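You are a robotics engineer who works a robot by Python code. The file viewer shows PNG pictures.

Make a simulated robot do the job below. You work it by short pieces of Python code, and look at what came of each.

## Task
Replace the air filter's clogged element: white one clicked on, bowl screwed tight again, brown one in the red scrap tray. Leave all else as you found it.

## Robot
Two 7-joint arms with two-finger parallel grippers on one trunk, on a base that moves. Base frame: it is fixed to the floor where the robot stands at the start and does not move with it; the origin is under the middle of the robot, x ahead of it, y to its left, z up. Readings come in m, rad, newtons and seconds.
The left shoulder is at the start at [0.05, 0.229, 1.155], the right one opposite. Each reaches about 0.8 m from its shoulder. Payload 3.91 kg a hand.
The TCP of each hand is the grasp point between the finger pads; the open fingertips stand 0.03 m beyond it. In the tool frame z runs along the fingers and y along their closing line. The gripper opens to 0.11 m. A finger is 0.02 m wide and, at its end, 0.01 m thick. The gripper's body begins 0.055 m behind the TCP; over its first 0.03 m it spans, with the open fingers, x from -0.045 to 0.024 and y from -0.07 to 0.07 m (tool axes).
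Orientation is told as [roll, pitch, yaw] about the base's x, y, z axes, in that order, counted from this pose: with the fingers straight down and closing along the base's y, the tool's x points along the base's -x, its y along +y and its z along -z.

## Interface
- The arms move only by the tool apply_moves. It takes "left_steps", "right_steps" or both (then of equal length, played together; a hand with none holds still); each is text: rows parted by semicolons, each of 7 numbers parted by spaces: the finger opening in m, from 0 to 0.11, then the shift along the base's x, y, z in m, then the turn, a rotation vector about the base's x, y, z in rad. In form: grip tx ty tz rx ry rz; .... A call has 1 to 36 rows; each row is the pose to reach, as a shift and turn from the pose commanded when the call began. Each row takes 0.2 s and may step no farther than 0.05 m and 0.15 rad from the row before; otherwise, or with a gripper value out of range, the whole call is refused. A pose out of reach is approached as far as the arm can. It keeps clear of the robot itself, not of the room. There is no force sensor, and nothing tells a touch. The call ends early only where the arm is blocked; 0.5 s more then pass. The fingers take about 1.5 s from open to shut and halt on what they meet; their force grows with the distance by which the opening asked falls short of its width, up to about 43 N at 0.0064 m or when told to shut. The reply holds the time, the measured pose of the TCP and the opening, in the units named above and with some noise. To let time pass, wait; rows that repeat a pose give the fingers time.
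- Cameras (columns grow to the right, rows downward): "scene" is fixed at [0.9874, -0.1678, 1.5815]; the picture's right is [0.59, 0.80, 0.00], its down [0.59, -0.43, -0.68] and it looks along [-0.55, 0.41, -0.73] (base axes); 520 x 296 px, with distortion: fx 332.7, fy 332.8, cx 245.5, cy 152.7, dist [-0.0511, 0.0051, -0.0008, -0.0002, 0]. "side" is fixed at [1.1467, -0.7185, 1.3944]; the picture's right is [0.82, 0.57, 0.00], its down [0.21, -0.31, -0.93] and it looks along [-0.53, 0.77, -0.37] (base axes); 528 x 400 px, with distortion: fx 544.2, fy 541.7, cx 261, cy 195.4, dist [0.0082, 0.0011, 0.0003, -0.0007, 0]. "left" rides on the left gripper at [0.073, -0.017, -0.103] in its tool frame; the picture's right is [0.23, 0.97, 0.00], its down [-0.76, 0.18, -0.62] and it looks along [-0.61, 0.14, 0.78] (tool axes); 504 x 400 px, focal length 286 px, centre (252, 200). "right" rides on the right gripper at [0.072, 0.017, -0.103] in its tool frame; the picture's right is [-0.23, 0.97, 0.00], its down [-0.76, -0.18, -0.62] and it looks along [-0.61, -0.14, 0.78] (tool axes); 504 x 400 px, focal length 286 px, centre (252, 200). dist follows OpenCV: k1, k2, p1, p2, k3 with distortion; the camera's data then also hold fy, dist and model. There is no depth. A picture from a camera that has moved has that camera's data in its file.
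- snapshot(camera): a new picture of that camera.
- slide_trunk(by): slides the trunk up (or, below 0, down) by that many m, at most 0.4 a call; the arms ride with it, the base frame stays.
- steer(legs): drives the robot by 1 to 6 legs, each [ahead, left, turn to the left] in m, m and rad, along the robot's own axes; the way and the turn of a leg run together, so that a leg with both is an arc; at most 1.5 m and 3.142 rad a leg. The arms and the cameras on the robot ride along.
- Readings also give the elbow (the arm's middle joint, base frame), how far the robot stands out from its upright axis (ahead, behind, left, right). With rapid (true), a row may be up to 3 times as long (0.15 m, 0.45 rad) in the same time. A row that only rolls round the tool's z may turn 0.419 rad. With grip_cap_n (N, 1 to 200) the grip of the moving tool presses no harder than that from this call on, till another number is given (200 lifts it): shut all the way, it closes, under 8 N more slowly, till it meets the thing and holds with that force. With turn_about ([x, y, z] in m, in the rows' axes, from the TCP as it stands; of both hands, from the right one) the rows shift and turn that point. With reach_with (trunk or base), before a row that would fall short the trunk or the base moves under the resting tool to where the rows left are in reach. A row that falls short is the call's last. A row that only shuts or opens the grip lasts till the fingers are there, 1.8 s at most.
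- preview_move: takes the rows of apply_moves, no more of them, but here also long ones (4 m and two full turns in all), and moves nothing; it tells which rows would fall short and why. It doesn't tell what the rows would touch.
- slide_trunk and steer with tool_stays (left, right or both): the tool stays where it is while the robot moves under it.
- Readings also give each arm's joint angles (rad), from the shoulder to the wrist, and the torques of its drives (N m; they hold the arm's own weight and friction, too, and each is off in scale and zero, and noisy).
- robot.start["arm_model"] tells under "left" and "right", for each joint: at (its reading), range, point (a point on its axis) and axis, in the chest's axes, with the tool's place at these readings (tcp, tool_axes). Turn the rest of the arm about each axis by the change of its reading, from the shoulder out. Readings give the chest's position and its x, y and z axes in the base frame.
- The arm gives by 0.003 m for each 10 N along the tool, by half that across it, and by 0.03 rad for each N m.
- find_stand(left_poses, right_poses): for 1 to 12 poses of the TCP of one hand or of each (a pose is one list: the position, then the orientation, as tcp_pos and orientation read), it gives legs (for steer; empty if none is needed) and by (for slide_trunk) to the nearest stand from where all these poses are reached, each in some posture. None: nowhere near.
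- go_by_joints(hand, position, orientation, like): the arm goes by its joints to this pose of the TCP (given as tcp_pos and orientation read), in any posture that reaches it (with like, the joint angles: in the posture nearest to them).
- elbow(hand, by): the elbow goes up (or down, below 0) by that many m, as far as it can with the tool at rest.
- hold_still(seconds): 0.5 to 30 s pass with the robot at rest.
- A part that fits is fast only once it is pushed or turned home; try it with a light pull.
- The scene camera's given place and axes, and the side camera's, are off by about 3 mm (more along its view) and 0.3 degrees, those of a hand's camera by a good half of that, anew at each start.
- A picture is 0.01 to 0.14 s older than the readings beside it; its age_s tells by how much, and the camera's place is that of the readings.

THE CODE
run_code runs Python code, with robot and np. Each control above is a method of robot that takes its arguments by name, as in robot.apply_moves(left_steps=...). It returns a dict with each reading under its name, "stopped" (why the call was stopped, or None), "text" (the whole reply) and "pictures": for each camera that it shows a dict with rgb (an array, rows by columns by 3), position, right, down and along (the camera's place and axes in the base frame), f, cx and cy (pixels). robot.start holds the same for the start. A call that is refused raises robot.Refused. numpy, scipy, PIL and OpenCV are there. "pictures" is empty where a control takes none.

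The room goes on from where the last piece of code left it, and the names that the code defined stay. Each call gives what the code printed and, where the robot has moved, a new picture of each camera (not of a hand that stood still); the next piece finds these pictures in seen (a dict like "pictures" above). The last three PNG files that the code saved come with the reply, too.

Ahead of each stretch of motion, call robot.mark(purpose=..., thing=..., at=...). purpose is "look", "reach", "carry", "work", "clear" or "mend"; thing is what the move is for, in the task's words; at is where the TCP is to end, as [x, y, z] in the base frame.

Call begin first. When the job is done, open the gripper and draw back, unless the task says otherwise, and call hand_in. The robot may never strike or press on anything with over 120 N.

Request:
begin()

```text
The code runs in /workdir/runs/start0.
clock: 0.0
left_tcp_pos: [0.3434, 0.3875, 1.1408]
left_orientation: [-0.001, 0.001, 0.002]
left_width: 0.11
left_joint angles: [0.014, 2.051, 0.262, 1.941, 2.117, -1.63, 0.449]
left_joint torques: [5.61, 10.04, 5.34, -3.22, 0.06, 0.02, -0.01]
left_elbow: [0.066, 0.5013, 1.3021]
right_tcp_pos: [0.3506, -0.0327, 1.1127]
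right_orientation: [0.001, -0.001, 0.001]
right_width: 0.11
right_joint angles: [1.765, 0.361, -1.288, 1.895, -1.278, 1.838, -1.541]
right_joint torques: [12.17, 0.48, 6.16, -0.68, 0.15, 0.01, -0.02]
right_elbow: [0.3384, -0.3204, 1.2189]
trunk travel left (down, up): [-0.375, 0.128]
robot x, y, heading: [0.0012, -0.0014, -0.002]
stands out: [0.408, 0.295, 0.574, 0.381]
chest position: [0.0006, -0.0004, 1.1549]
chest axes: [[1.0, 0.0, 0.0], [0.0, 1.0, 0.0], [0.0, 0.0, 1.0]]
at 0 s; pictures: scene, right, left, side
```

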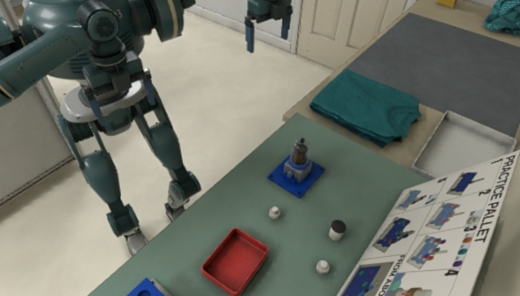

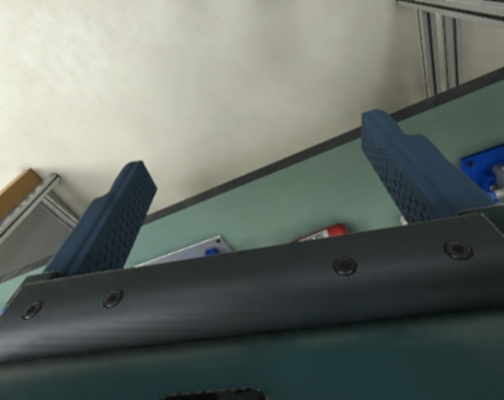

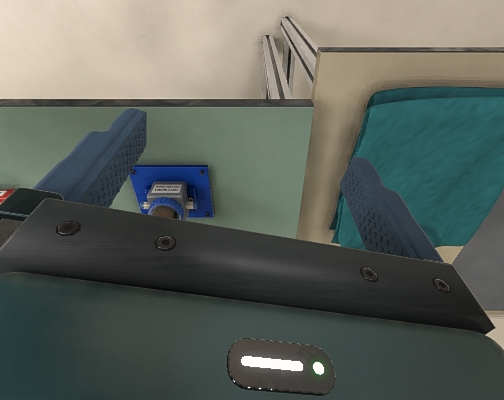

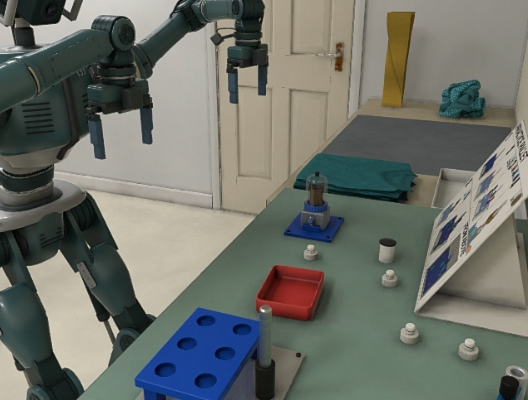

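```python
from PIL import Image
import cv2, os
print(robot.start.keys())
P=robot.start['pictures']
for k,v in P.items():
    print(k,{a:(b if a!='rgb' else b.shape) for a,b in v.items()})
def crop(pic,box,s,name):
    im=Image.fromarray(pic['rgb']).crop(box)
    im=im.resize((im.width*s,im.height*s),Image.BICUBIC); im.save(name)
crop(P['side'],(270,150,440,320),6,'a.png')
crop(P['scene'],(230,120,380,290),6,'b.png')
crop(P['left'],(110,140,240,240),8,'c.png')
print(robot.start['arm_model'])
```

```text
dict_keys(['stopped', 'text', 'clock', 'left_tcp_pos', 'left_orientation', 'left_width', 'left_joint angles', 'left_joint torques', 'left_elbow', 'right_tcp_pos', 'right_orientation', 'right_width', 'right_joint angles', 'right_joint torques', 'right_elbow', 'trunk travel left (down, up)', 'robot x, y, heading', 'stands out', 'chest position', 'chest axes', 'pictures', 'arm_model'])
scene {'position': array([ 0.9874, -0.1678,  1.5815]), 'right': array([0.595 , 0.8038, 0.    ]), 'down': array([ 0.5874, -0.4348, -0.6825]), 'along': array([-0.5486,  0.4061, -0.7309]), 'f': 332.7, 'cx': 245.5, 'cy': 152.7, 'fy': 332.8, 'dist': array([-0.0511,  0.0051, -0.0008, -0.0002,  0.    ]), 'model': 'radial', 'age_s': 0.098, 'rgb': (296, 520, 3)}
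right {'position': array([ 0.2785, -0.0161,  1.2157]), 'right': array([2.285e-01, 9.735e-01, 9.000e-04]), 'down': array([ 0.7612, -0.1792,  0.6234]), 'along': array([ 0.607 , -0.1417, -0.782 ]), 'f': 286.2, 'cx': 252.0, 'cy': 200.0, 'age_s': 0.087, 'rgb': (400, 504, 3)}
left {'position': array([0.2705, 0.3705, 1.2447]), 'right': array([-0.2295,  0.9733, -0.0013]), 'down': array([0.7607, 0.1803, 0.6235]), 'along': array([ 0.6071,  0.1421, -0.7818]), 'f': 286.2, 'cx': 252.0, 'cy': 200.0, 'age_s': 0.101, 'rgb': (400, 504, 3)}
side {'position': array([ 1.1467, -0.7185,  1.3944]), 'right': array([0.824 , 0.5666, 0.    ]), 'down': array([ 0.2104, -0.306 , -0.9285]), 'along': array([-0.5261,  0.765 , -0.3714]), 'f': 544.2, 'cx': 261.0, 'cy': 195.4, 'fy': 541.7, 'dist': array([ 0.0082,  0.0011,  0.0003, -0.0007,  0.    ]), 'model': 'radial', 'age_s': 0.098, 'rgb': (400, 528, 3)}
{'left': {'at': [0.01414, 2.05024, 0.26128, 1.94011, 2.11691, -1.63066, 0.44803], 'range': [[-1.15192, 2.96706], [-0.40143, 2.56563], [-2.56563, 2.56563], [0.03491, 2.51327], [-2.86234, 2.86234], [-2.00713, 2.00713], [-3.00197, 3.00197]], 'point': [[0.05, 0.1646, 0.0], [0.05, 0.229, 0.0], [0.0494, 0.3115, 0.0429], [0.0672, 0.5017, 0.1478], [0.1605, 0.4759, 0.164], [0.3441, 0.388, 0.1762], [0.3441, 0.3879, 0.1212]], 'axis': [[0.0, -1.0, 0.0], [0.9999, 0.0, 0.0142], [0.0065, -0.8873, -0.4612], [0.2704, 0.4456, -0.8534], [-0.9002, 0.4313, -0.06], [-0.4321, -0.9018, 0.0007], [0.0002, 0.0007, 1.0]], 'slides': [False, False, False, False, False, False, False], 'tcp': [0.3441, 0.3878, -0.0138], 'tool_axes': [[-1.0, -0.0011, 0.0002], [-0.0011, 1.0, -0.0007], [-0.0002, -0.0007, -1.0]]}, 'right': {'at': [1.76418, 0.36146, -1.28823, 1.8956, -1.27793, 1.83713, -1.54113], 'range': [[-1.15192, 2.96706], [-0.40143, 2.56563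], [-2.56563, 2.56563], [0.03491, 2.51327], [-2.86234, 2.86234], [-2.00713, 2.00713], [-3.00197, 3.00197]], 'point': [[0.05, -0.1646, 0.0], [0.05, -0.229, 0.0], [0.1354, -0.2619, 0.0167], [0.3402, -0.3207, 0.0625], [0.3567, -0.2291, 0.0934], [0.351, -0.0324, 0.1472], [0.351, -0.0324, 0.0922]], 'axis': [[0.0, -1.0, 0.0], [0.1922, 0.0, -0.9814], [0.9179, -0.3537, 0.1798], [-0.2814, -0.2609, 0.9235], [-0.0278, 0.9642, 0.2639], [-0.9996, -0.0288, -0.0001], [0.0001, 0.0007, -1.0]], 'slides': [False, False, False, False, False, False, False], 'tcp': [0.351, -0.0323, -0.0428], 'tool_axes': [[-1.0, 0.0009, -0.0001], [0.0009, 1.0, 0.0007], [0.0001, 0.0007, -1.0]]}}
at 0 s; pictures: a.png, b.png, c.png
```

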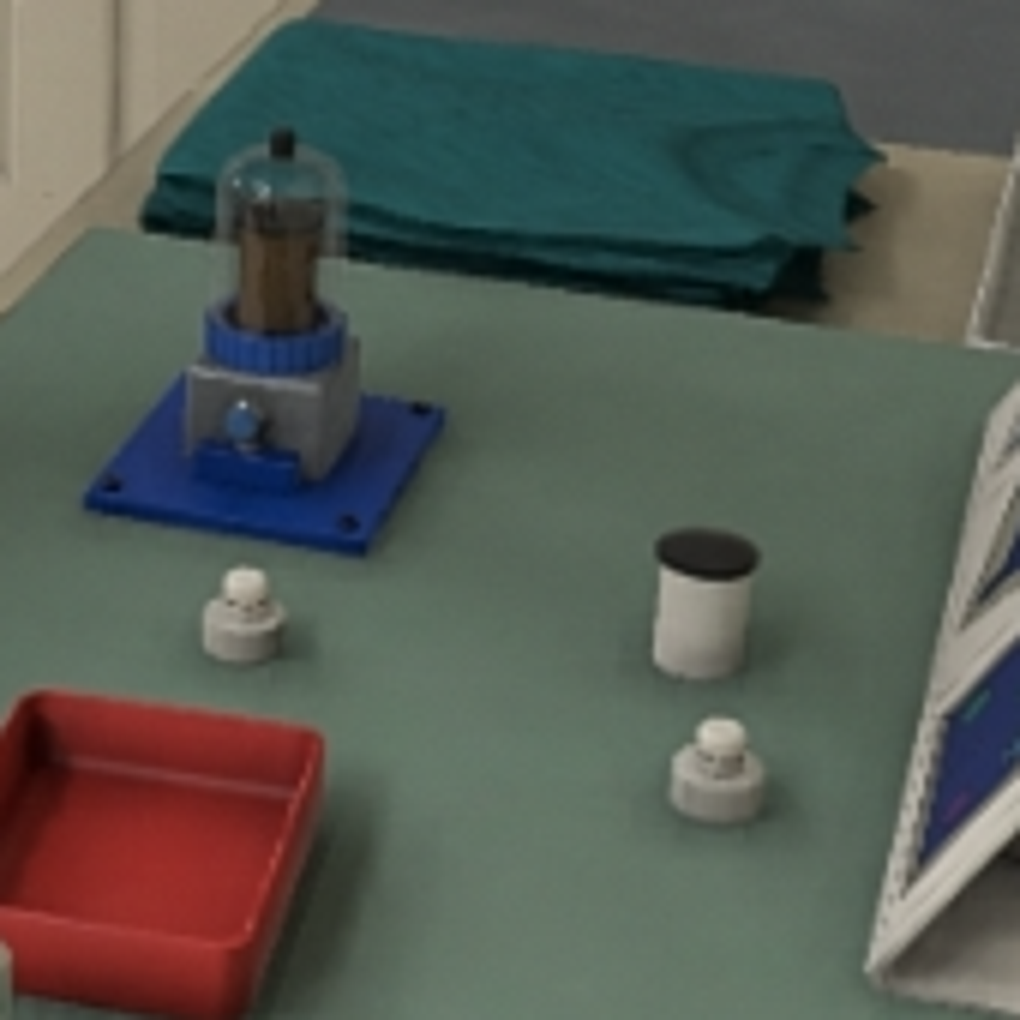

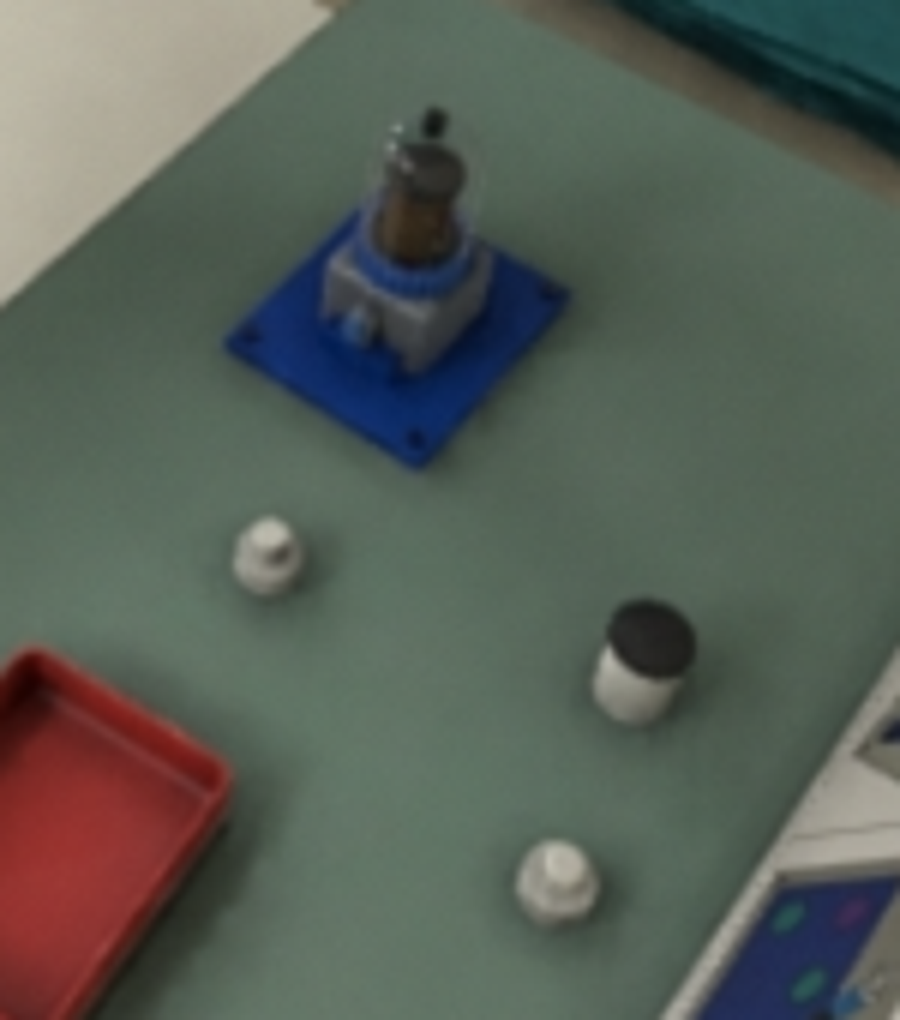

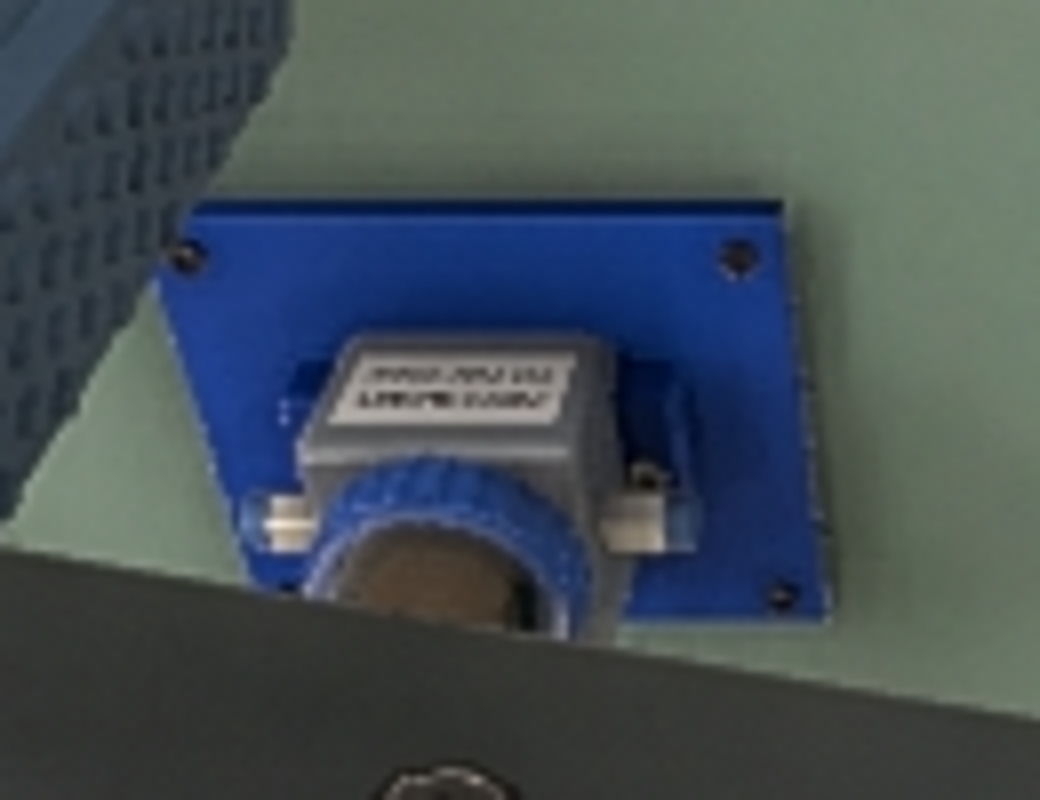

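```python
def avg(cam,n=8):
    ims=[];p=None
    for i in range(n):
        r=robot.snapshot(camera=cam); p=r['pictures'][cam]; ims.append(p['rgb'].astype(np.float32))
    q=dict(p); q['rgb']=np.clip(np.mean(ims,0)+.5,0,255).astype(np.uint8); return q
def ray(p,u,v):
    fx=p['f']; fy=p.get('fy',fx)
    if 'dist' in p:
        K=np.array([[fx,0,p['cx']],[0,fy,p['cy']],[0,0,1]])
        x,y=cv2.undistortPoints(np.array([[[u,v]]],float),K,np.array(p['dist']))[0,0]
    else: x,y=(u-p['cx'])/fx,(v-p['cy'])/fy
    d=np.array(p['along'])+x*np.array(p['right'])+y*np.array(p['down'])
    return np.array(p['position']),d/np.linalg.norm(d)
def proj(p,X):
    X=np.atleast_2d(X)-np.array(p['position'])
    c=np.stack([X@p['right'],X@p['down'],X@p['along']],1)
    fx=p['f']; fy=p.get('fy',fx)
    K=np.array([[fx,0,p['cx']],[0,fy,p['cy']],[0,0,1]])
    return cv2.projectPoints(c,np.zeros(3),np.zeros(3),K,np.array(p.get('dist',np.zeros(5)),float))[0][:,0]
def tri(*obs):
    A=np.zeros((3,3));b=np.zeros(3);R=[ray(*o) for o in obs]
    for o,d in R:
        M=np.eye(3)-np.outer(d,d);A+=M;b+=M@o
    X=np.linalg.solve(A,b)
    return X.round(4),[round(float(np.linalg.norm(np.cross(X-o,d))),4) for o,d in R]
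def onz(p,u,v,z):
    o,d=ray(p,u,v); return (o+d*(z-o[2])/d[2]).round(4)
def crop(pic,box,s,name,pts=None,grid=0,gain=1.0):
    im=Image.fromarray(np.clip(pic['rgb']*float(gain),0,255).astype(np.uint8)).crop(box)
    im=np.array(im.resize((im.width*s,im.height*s),Image.BICUBIC))
    if grid:
        for u in range((box[0]//grid+1)*grid,box[2],grid):
            x=int((u-box[0]+.5)*s); cv2.line(im,(x,0),(x,8),(255,255,0),1); cv2.putText(im,str(u),(x-12,22),0,.4,(255,255,0))
        for v in range((box[1]//grid+1)*grid,box[3],grid):
            y=int((v-box[1]+.5)*s); cv2.line(im,(0,y),(8,y),(255,255,0),1); cv2.putText(im,str(v),(10,y+4),0,.4,(255,255,0))
    if pts is not None:
        for u,v in pts:
            cv2.circle(im,(int((u-box[0]+.5)*s),int((v-box[1]+.5)*s)),1,(255,0,255),-1)
    Image.fromarray(im).save(name)
S0=avg('scene');D0=avg('side');L0=avg('left',4)
crop(D0,(280,165,350,245),12,'a.png',grid=10,gain=1.4)
crop(S0,(262,130,332,205),12,'b.png',grid=10,gain=1.5)
crop(D0,(365,225,415,295),12,'c.png',grid=10,gain=1.3)
```

```text
at 0 s; pictures: a.png, b.png, c.png
```

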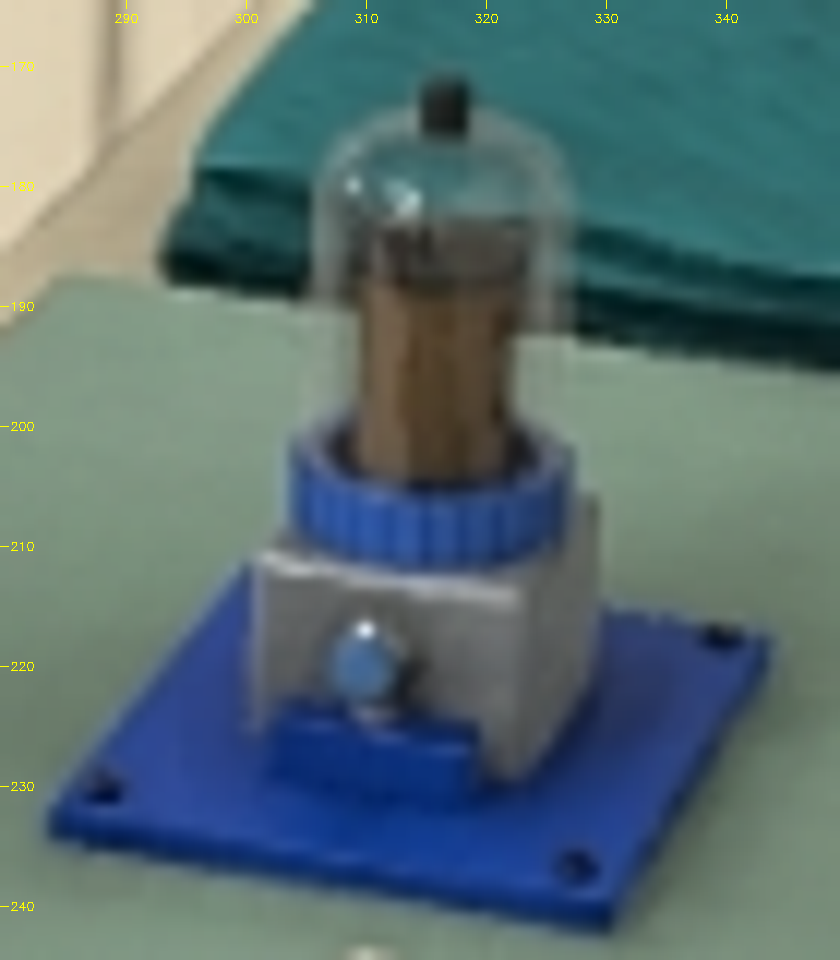

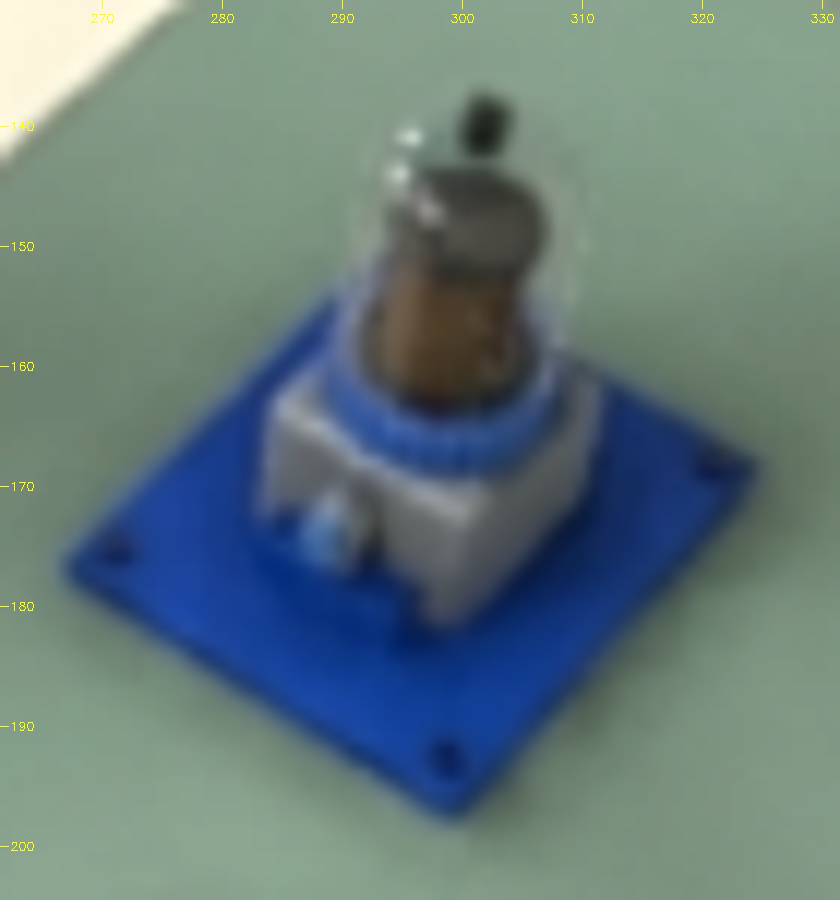

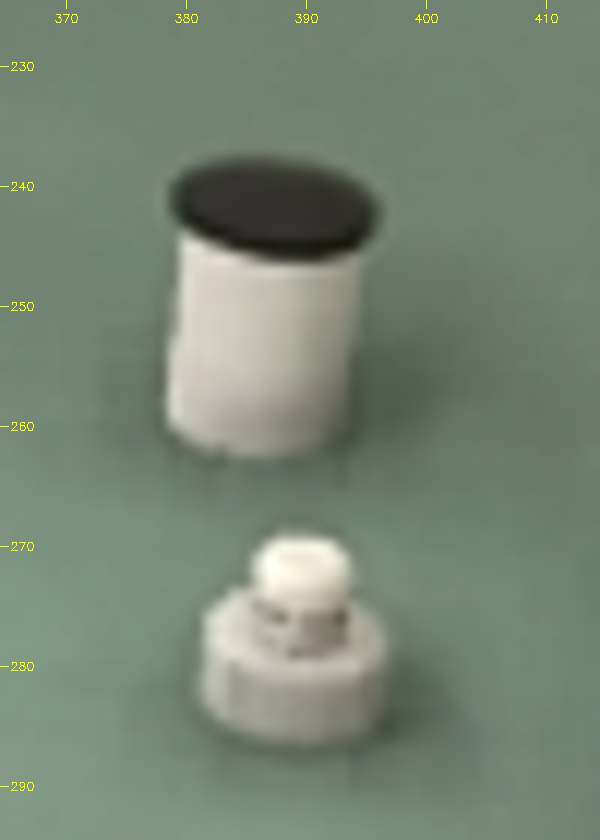

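```python
def px(box,s,x,y): return (box[0]+x/s-.5, box[1]+y/s-.5)
bD=(280,165);bS=(262,130);bL=(110,140)
d=lambda x,y:(D0,*px(bD,12,x,y)); s=lambda x,y:(S0,*px(bS,12,x,y)); l=lambda x,y:(L0,*px(bL,8,x,y))
print('screw near-right',tri(d(103,789),s(116,551),l(185,257)), tri(d(103,789),s(116,551)))
print('screw far-right',tri(d(576,865),s(447,759)))
print('screw far-left',tri(d(719,635),s(713,465),l(782,597)),tri(d(719,635),s(713,465)))
print('nipple',tri(d(445,107),s(486,125)))
print('elem cap',tri(d(441,250),s(467,221)))
print('white cap',tri((D0,*px((365,225),12,275,204)),(S0,*px((230,120),6,651,636))))
print('white knob',tri((D0,*px((365,225),12,302,560)),(S0,*px((230,120),6,562,860))))
crop(S0,(320,210,355,250),20,'a.png',grid=10,gain=1.4)
crop(S0,(190,220,290,296),10,'b.png',grid=10,gain=1.4)
crop(D0,(245,235,345,330),10,'c.png',grid=10,gain=1.4)
```

```text
screw near-right (array([0.5588, 0.2413, 0.8584]), [0.0024, 0.002, 0.0006]) (array([0.5609, 0.2388, 0.8611]), [0.002, 0.002])
screw far-right (array([0.6507, 0.26  , 0.8612]), [0.0019, 0.0019])
screw far-left (array([0.6229, 0.3711, 0.8584]), [0.0028, 0.0011, 0.0021]) (array([0.6248, 0.3694, 0.861 ]), [0.0017, 0.0017])
nipple (array([0.5922, 0.3056, 0.9856]), [0.0021, 0.0021])
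elem cap (array([0.5929, 0.3044, 0.9574]), [0.0023, 0.0023])
white cap (array([0.7919, 0.2511, 0.8927]), [0.0019, 0.0019])
white knob (array([0.8338, 0.1629, 0.8782]), [0.002, 0.002])
at 0 s; pictures: a.png, b.png, c.png
```

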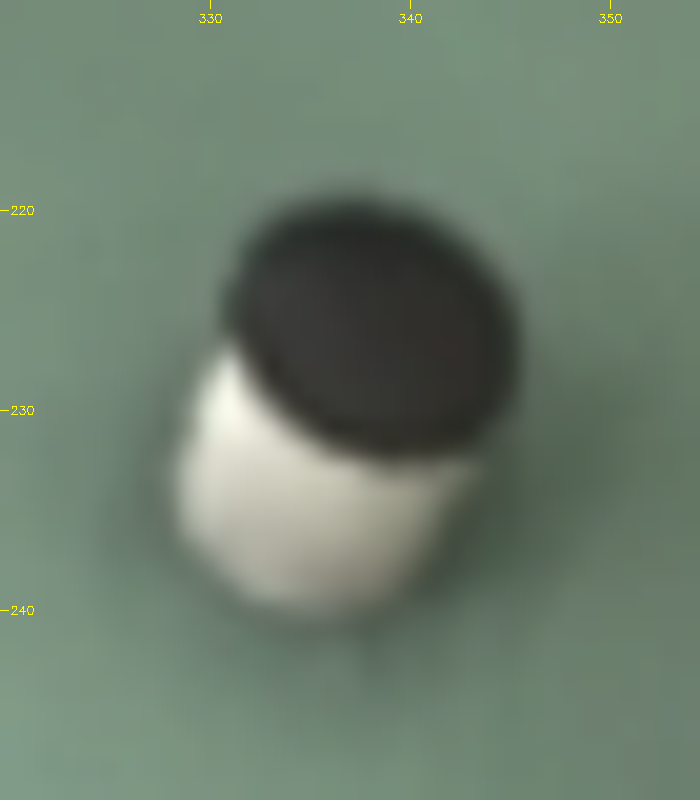

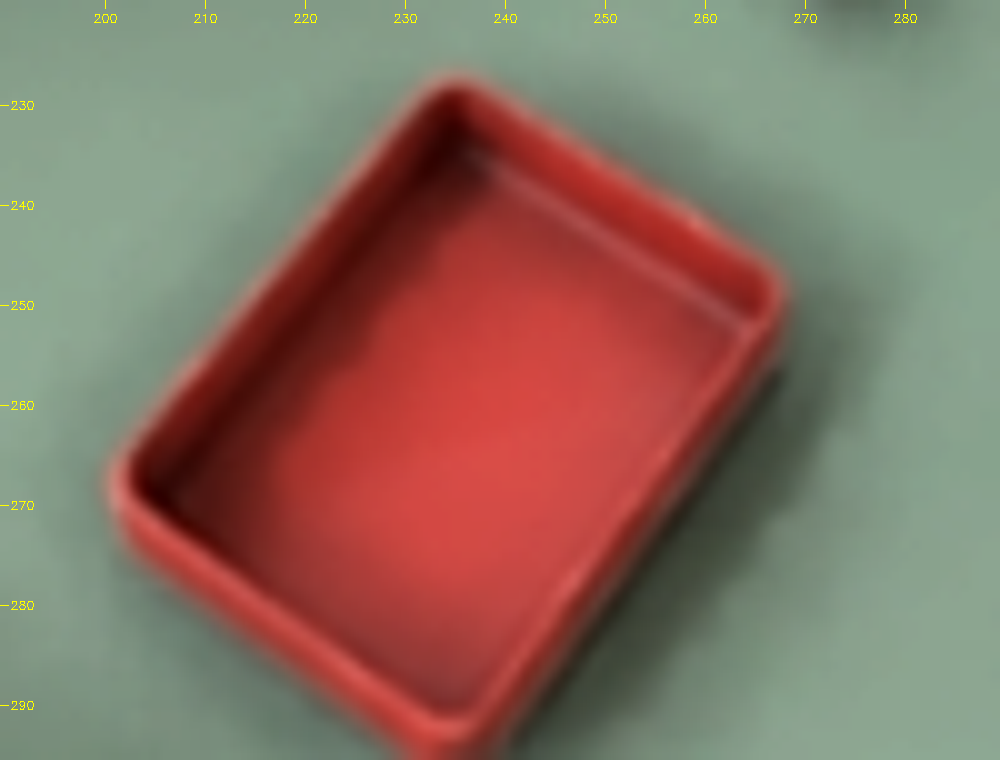

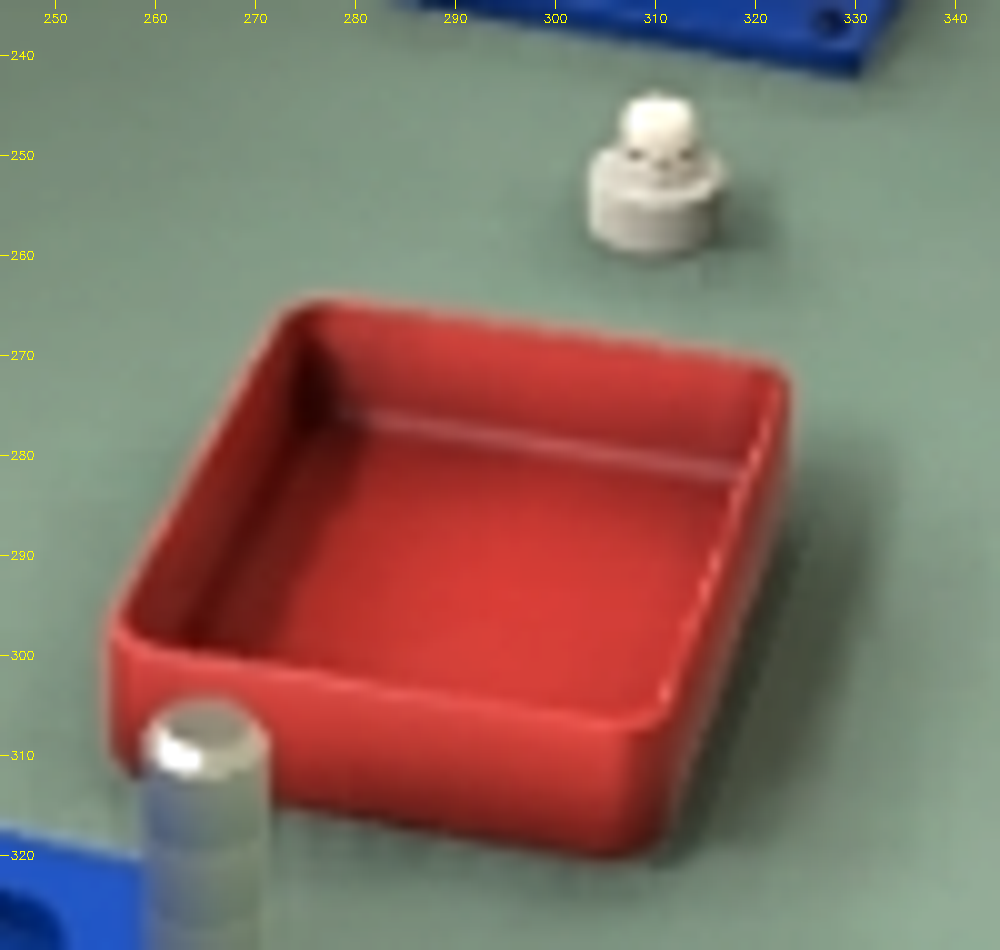

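```python
s=lambda x,y:(S0,*px((190,220),10,x,y)); d=lambda x,y:(D0,*px((245,235),10,x,y))
tr=[tri(s(455,78),d(305,302)),tri(s(783,285),d(785,370)),tri(s(455,730),d(660,718)),tri(s(113,480),d(118,632))]
print(tr, np.mean([t[0] for t in tr],0))
print('knob1',tri(d(660,105),(S0,*px((230,120),6,270,533))))
zt=0.852
print('edge',[onz(L0,u,v,zt) for u,v in[(10,100),(150,99),(310,99)]])
print('edge scene',[onz(S0,u,v,zt) for u,v in[(297,113),(90,295)]])
print('poster foot',[onz(D0,u,v,zt) for u,v in[(415,312),(432,222),(527,335)]], onz(S0,404,190,zt))
print('poster top',tri((D0,521,121),(S0,519,152)))
def circ(c,r,z,n=48):
    t=np.linspace(0,2*np.pi,n,endpoint=False); return np.stack([c[0]+r*np.cos(t),c[1]+r*np.sin(t),np.full(n,z)],1)
for nm,p,off in(('D',D0,None),('S',S0,None)):
    print(nm,proj(p,[[0.592,0.305,z] for z in (0.86,0.90,0.92,0.96,0.99)]).round(1))
c=(0.592,0.305)
M=np.vstack([circ(c,.027,.903),circ(c,.027,.918),circ(c,.0245,.965),circ(c,.018,.957),circ(c,.004,.99,12)])
crop(D0,(280,165,350,245),12,'a.png',pts=proj(D0,M),gain=1.4)
crop(S0,(262,130,332,205),12,'b.png',pts=proj(S0,M),gain=1.5)
crop(L0,(110,140,240,240),8,'c.png',pts=proj(L0,M))
```

```text
[(array([0.6445, 0.0565, 0.8815]), [0.0017, 0.0017]), (array([0.733 , 0.0857, 0.8814]), [0.0019, 0.0019]), (array([ 0.7726, -0.033 ,  0.8839]), [0.0028, 0.0028]), (array([ 0.6831, -0.0618,  0.8834]), [0.002, 0.002])] [0.7083  0.01185 0.88255]
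knob1 (array([0.66  , 0.1663, 0.8824]), [0.0019, 0.0019])
edge [array([0.481, 0.078, 0.852]), array([0.4354, 0.2652, 0.852 ]), array([0.385 , 0.4785, 0.852 ])]
edge scene [array([0.3959, 0.4868, 0.852 ]), array([ 0.5792, -0.2866,  0.852 ])]
poster foot [array([0.9114, 0.0978, 0.852 ]), array([0.8125, 0.4887, 0.852 ]), array([1.0846, 0.1375, 0.852 ])] [0.8117 0.504  0.852 ]
poster top (array([0.9591, 0.5362, 1.1105]), [0.0007, 0.0007])
D [[313.5 223.6]
 [314.1 207.9]
 [314.4 200. ]
 [315.1 183.8]
 [315.6 171.3]]
S [[296.9 172.1]
 [298.5 162.7]
 [299.4 157.8]
 [301.2 147.4]
 [302.7 139.2]]
at 0 s; pictures: a.png, b.png, c.png
```

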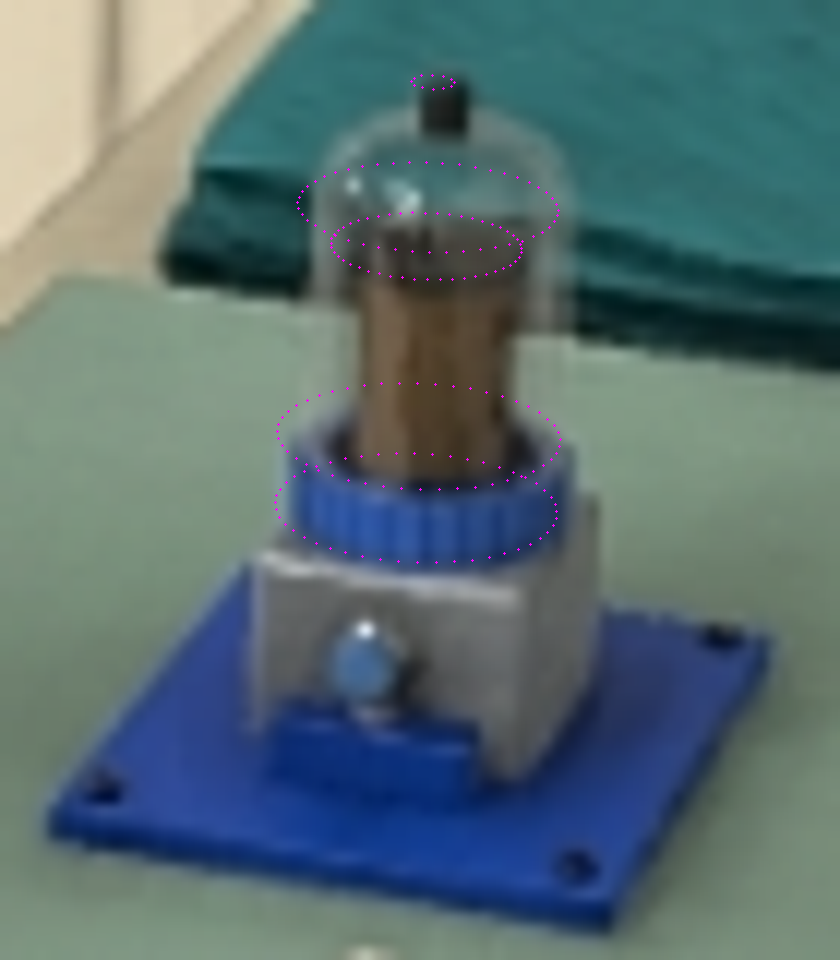

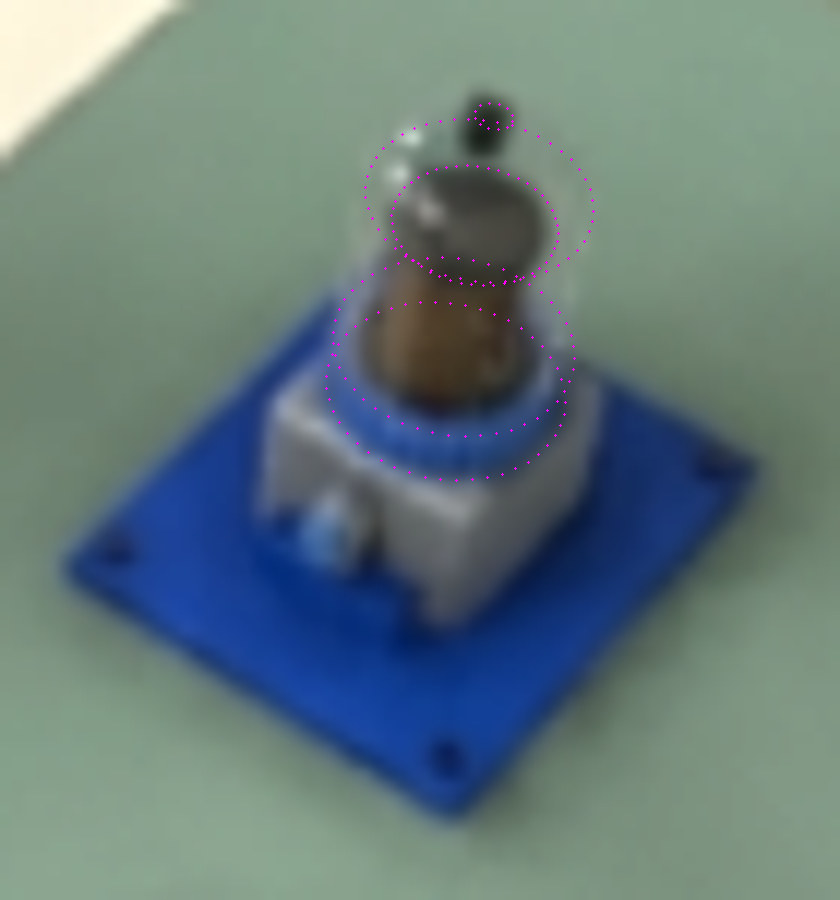

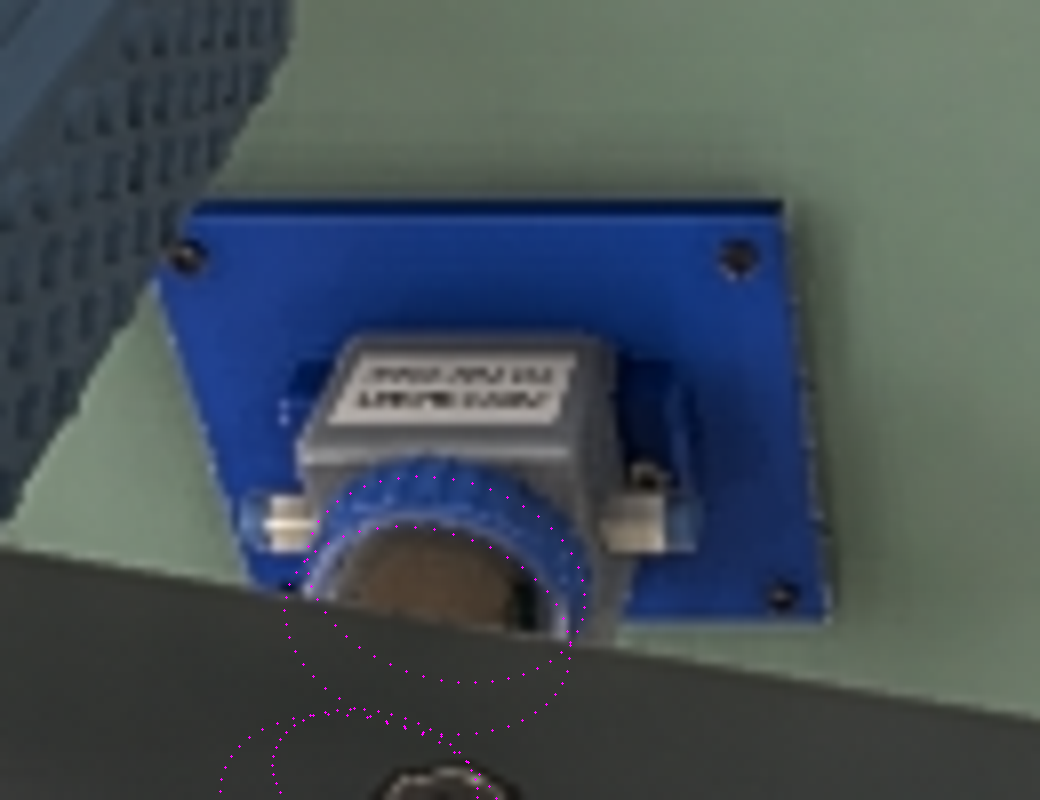

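```python
from scipy.spatial.transform import Rotation as Rot
from scipy.optimize import least_squares
AM=robot.start['arm_model']
def fk(h,q):
    m=AM[h];R=np.eye(3);t=np.zeros(3);pts=[]
    for i in range(7):
        a=np.array(m['axis'][i]);a=a/np.linalg.norm(a);p=np.array(m['point'][i])
        pts.append(R@p+t)
        Ri=Rot.from_rotvec(a*(q[i]-m['at'][i])).as_matrix()
        t=t+R@(p-Ri@p);R=R@Ri
    return R@np.array(m['tcp'])+t, R@np.array(m['tool_axes']).T, np.array(pts)
R0=np.diag([-1.,1,-1])
def ik(h,pos,yaw,q0,w=0.01):
    Rt=Rot.from_euler('z',yaw).as_matrix()@R0;rg=np.array(AM[h]['range'])
    def f(q):
        p,R,_=fk(h,q);return np.r_[(p-pos)*10,Rot.from_matrix(R@Rt.T).as_rotvec(),w*(q-q0)[:6]]
    r=least_squares(f,np.clip(q0,rg[:,0]+.01,rg[:,1]-.01),bounds=(rg[:,0],rg[:,1]))
    return r.x,np.linalg.norm(r.fun[:6])
F=np.array([.591,.306]);W=np.array([.791,.251]);T=np.array([.708,.012])
th=0.232
print(robot.find_stand(left_poses=[[*F,.945,0,0,th],[*F,1.05,0,0,th]],right_poses=[[*F,.955,0,0,.6],[*F,1.03,0,0,.6],[*W,.89,0,0,.6],[*T,.9,0,0,.3]]))
def loc(P,z,st):
    c,s_=np.cos(st[2]),np.sin(st[2]);d_=P-np.array(st[:2]);return np.array([c*d_[0]+s_*d_[1],-s_*d_[0]+c*d_[1],z-st[3]])
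for st in[(0.2,0.15,th,1.155),(0.22,0.2,th,1.155),(0.22,0.2,th,1.25),(0.18,0.2,th,1.2)]:
    print(st,'edge dist',0.485-(st[0]*np.cos(th)+st[1]*np.sin(th)))
    for h,n,P_,z,yw in[('left','F',F,.945,0),('right','F',F,.955,.5),('right','W',W,.89,.5),('right','T',T,.9,.3)]:
        q,e=ik(h,loc(P_,z,st),yw,np.array(AM[h]['at']))
        print('  ',h,n,loc(P_,z,st).round(3),q.round(2),round(e,4),fk(h,q)[2][3].round(2))
```

```text
{'stopped': None, 'text': 'legs: [[0.3, 0.15, 0.0], [0.0, 0.0, 0.262]]\nby: 0.0', 'legs': [[0.3, 0.15, 0.0], [0.0, 0.0, 0.262]], 'by': 0.0, 'pictures': {}}
(0.2, 0.15, 0.232, 1.155) edge dist 0.2558696415531609
   left F [ 0.416  0.062 -0.21 ] [-1.15  2.57  1.02  2.01  1.75 -0.88  1.31] 0.3191 [0.3  0.38 0.1 ]
   right F [ 0.416  0.062 -0.2  ] [ 1.53  0.08 -1.56  1.53 -1.61  1.58 -2.19] 0.0 [ 0.36 -0.23 -0.01]
   right W [ 0.598 -0.038 -0.265] [ 1.45  0.02 -1.6   0.71 -1.63  1.45 -2.94] 0.0003 [ 0.36 -0.21 -0.04]
   right T [ 0.463 -0.251 -0.255] [ 1.4   0.92 -1.55  1.77 -1.7   1.48 -2.59] 0.0001 [ 0.25 -0.46 -0.03]
(0.22, 0.2, 0.232, 1.155) edge dist 0.2249092517409541
   left F [ 0.385  0.018 -0.21 ] [-1.15  2.57  1.03  2.12  1.69 -0.75  1.44] 0.4979 [0.3  0.38 0.1 ]
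   right F [ 0.385  0.018 -0.2  ] [ 1.52  0.23 -1.55  1.77 -1.62  1.59 -2.1 ] 0.0 [ 0.36 -0.28 -0.02]
   right W [ 0.567 -0.082 -0.265] [ 1.44  0.26 -1.59  1.08 -1.66  1.46 -2.81] 0.0001 [ 0.35 -0.29 -0.04]
   right T [ 0.432 -0.295 -0.255] [ 1.39  1.09 -1.55  1.88 -1.7   1.46 -2.65] 0.0001 [ 0.21 -0.49 -0.03]
(0.22, 0.2, 0.232, 1.25) edge dist 0.2249092517409541
   left F [ 0.385  0.018 -0.305] [-1.15  2.57  0.73  2.15  1.45 -0.39  1.52] 0.8568 [0.3  0.39 0.1 ]
   right F [ 0.385  0.018 -0.295] [ 1.36  0.22 -1.68  1.71 -1.79  1.45 -2.13] 0.0001 [ 0.35 -0.28 -0.07]
   right W [ 0.567 -0.082 -0.36 ] [ 1.29  0.19 -1.65  0.92 -1.72  1.3  -2.88] 0.0001 [ 0.35 -0.27 -0.09]
   right T [ 0.432 -0.295 -0.35 ] [ 1.23  1.02 -1.64  1.76 -1.82  1.25 -2.65] 0.0001 [ 0.22 -0.48 -0.06]
(0.18, 0.2, 0.232, 1.2) edge dist 0.26383759145815944
   left F [ 0.424  0.009 -0.255] [-1.15  2.57  0.87  2.07  1.61 -0.5   1.39] 0.7544 [0.3  0.39 0.1 ]
   right F [ 0.424  0.009 -0.245] [ 1.45  0.24 -1.6   1.63 -1.69  1.52 -2.24] 0.0 [ 0.35 -0.28 -0.04]
   right W [ 0.606 -0.091 -0.31 ] [ 1.41  0.12 -1.7   0.74 -1.58  1.34 -3.  ] 0.0149 [ 0.36 -0.25 -0.05]
   right T [ 0.471 -0.304 -0.3  ] [ 1.32  0.98 -1.58  1.66 -1.73  1.37 -2.75] 0.0001 [ 0.23 -0.48 -0.05]
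at 0 s; pictures: scene, side
```

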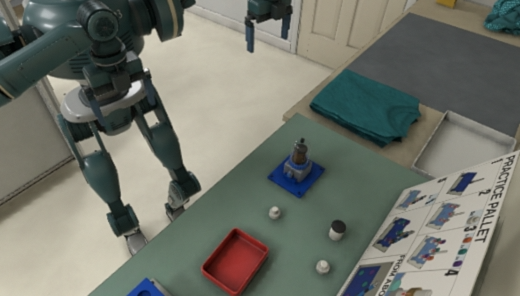

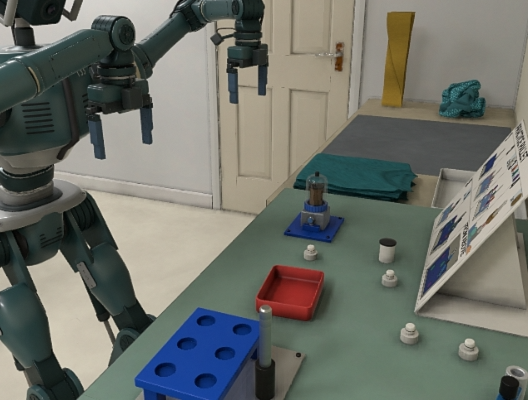

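```python
st=(0.235,0.17,th,1.155)
q,e=ik('left',loc(F,.945,st),0.78,np.array([1.53,.5,1.56,1.8,1.6,-1.58,-2.8]));print(q.round(2),e,fk('left',q)[2][3].round(2))
dth=th+0.002
V=np.array([[np.sin(dth),-(1-np.cos(dth))],[1-np.cos(dth),np.sin(dth)]])/dth
leg=np.linalg.solve(V,[0.234,0.171]);print(leg)
def show(r):
    print('stopped',r['stopped'],'t',r.get('clock'))
    for h in('left','right'):
        print(h,r[h+'_tcp_pos'],r[h+'_orientation'],'w',r[h+'_width'],'\n   q',r[h+'_joint angles'],'\n   tq',r[h+'_joint torques'])
    print('base',r['robot x, y, heading'],'chest',r['chest position'])
robot.mark(purpose='reach',thing='air filter bowl',at=[0.48,0.625,1.14])
r=robot.steer(legs=[[float(leg[0]),float(leg[1]),dth]]);show(r);print(r['text'])
```

```text
[ 2.48 -0.08 -2.57  2.26  1.15 -0.34 -3.  ] 0.4240190396630097 [0.25 0.19 0.23]
[0.25293828 0.14284101]
stopped None t 2.3
left [0.4723, 0.6306, 1.1412] [-0.001, 0.0, 0.237] w 0.11 
   q [0.014, 2.051, 0.262, 1.941, 2.117, -1.63, 0.449] 
   tq [5.82, 9.91, 5.35, -3.24, 0.09, 0.02, 0.02]
right [0.5765, 0.2228, 1.1124] [0.0, 0.001, 0.234] w 0.11 
   q [1.765, 0.361, -1.288, 1.895, -1.278, 1.838, -1.541] 
   tq [12.19, 0.81, 6.18, -0.98, 0.05, 0.0, -0.04]
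base [0.2293, 0.1707, 0.234] chest [0.2285, 0.1713, 1.1561]
clock: 2.3
left_tcp_pos: [0.4723, 0.6306, 1.1412]
left_orientation: [-0.001, 0.0, 0.237]
left_width: 0.11
left_joint angles: [0.014, 2.051, 0.262, 1.941, 2.117, -1.63, 0.449]
left_joint torques: [5.82, 9.91, 5.35, -3.24, 0.09, 0.02, 0.02]
left_elbow: [0.1762, 0.6773, 1.3022]
right_tcp_pos: [0.5765, 0.2228, 1.1124]
right_orientation: [0.0, 0.001, 0.234]
right_width: 0.11
right_joint angles: [1.765, 0.361, -1.288, 1.895, -1.278, 1.838, -1.541]
right_joint torques: [12.19, 0.81, 6.18, -0.98, 0.05, 0.0, -0.04]
right_elbow: [0.6354, -0.0584, 1.2178]
trunk travel left (down, up): [-0.375, 0.128]
robot x, y, heading: [0.2293, 0.1707, 0.234]
stands out: [0.408, 0.295, 0.574, 0.381]
chest position: [0.2285, 0.1713, 1.1561]
chest axes: [[0.9724, 0.2333, -0.0002], [-0.2333, 0.9724, -0.0001], [0.0002, 0.0001, 1.0]]
at 2 s; pictures: scene, right, left, side
```

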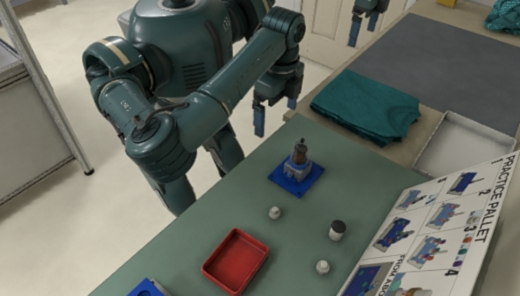

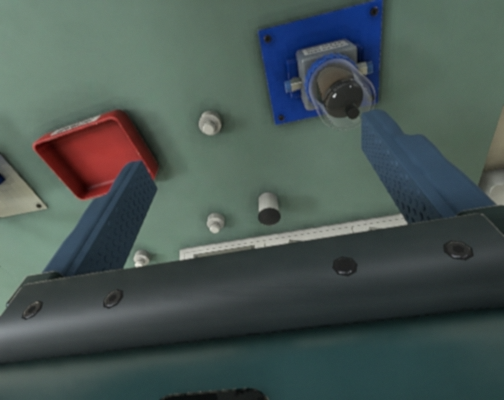

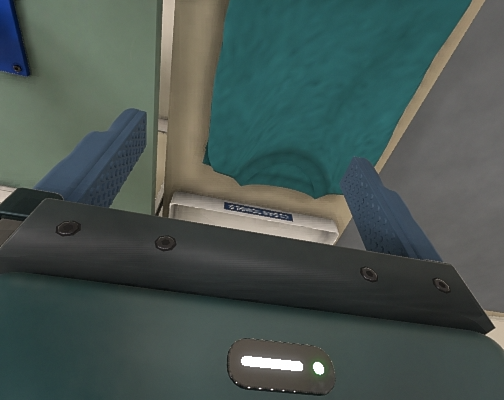

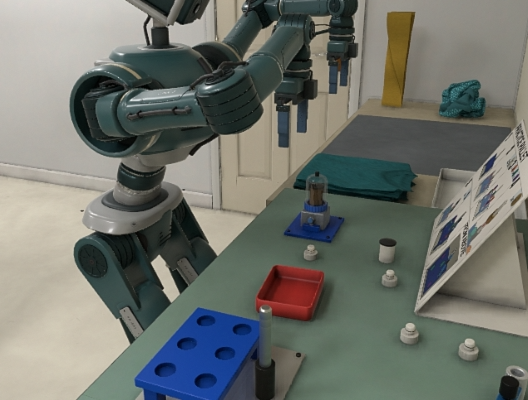

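```python
R1=avg('right',6)
crop(R1,(250,0,400,140),7,'a.png',grid=10,gain=1.3)
crop(R1,(190,100,300,245),7,'b.png',grid=10,gain=1.3)
crop(R1,(20,95,170,210),7,'c.png',grid=10,gain=1.3)
st=(0.2285,0.1713,0.235,1.156)
rng=np.random.default_rng(0);rg=np.array(AM['left']['range'])
for i in range(25):
    q,e=ik('left',loc(F,.945,st),0.0,rng.uniform(rg[:,0],rg[:,1]),w=1e-4)
    if e<2e-3: print(q.round(2),round(e,4),fk('left',q)[2][3].round(2))
```

```text
[ 2.32  0.03 -2.48  1.93  2.34 -0.69  1.15] 0.0 [0.29 0.23 0.2 ]
[ 1.43  0.44 -1.49  1.93 -1.68  1.64 -1.66] 0.0 [ 0.34  0.34 -0.04]
[ 1.89  0.37 -1.99  1.93 -1.38  1.19 -1.68] 0.0 [0.33 0.32 0.09]
[ 1.19  0.39 -1.22  1.93  1.3  -1.87  1.43] 0.0 [ 0.33  0.33 -0.1 ]
[ 1.05  0.33 -1.07  1.93  1.18 -2.01  1.38] 0.0 [ 0.31  0.31 -0.14]
[ 1.05  0.33 -1.07  1.93  1.18 -2.01  1.38] 0.0 [ 0.31  0.31 -0.14]
[ 1.41  0.44 -1.46  1.93 -1.69  1.66 -1.67] 0.0 [ 0.34  0.34 -0.04]
[ 1.05  0.33 -1.07  1.93  1.18 -2.01  1.38] 0.0 [ 0.31  0.31 -0.14]
[ 2.26  0.11 -2.4   1.93 -0.95  0.78 -1.89] 0.0 [0.3  0.25 0.18]
at 2 s; pictures: a.png, b.png, c.png
```

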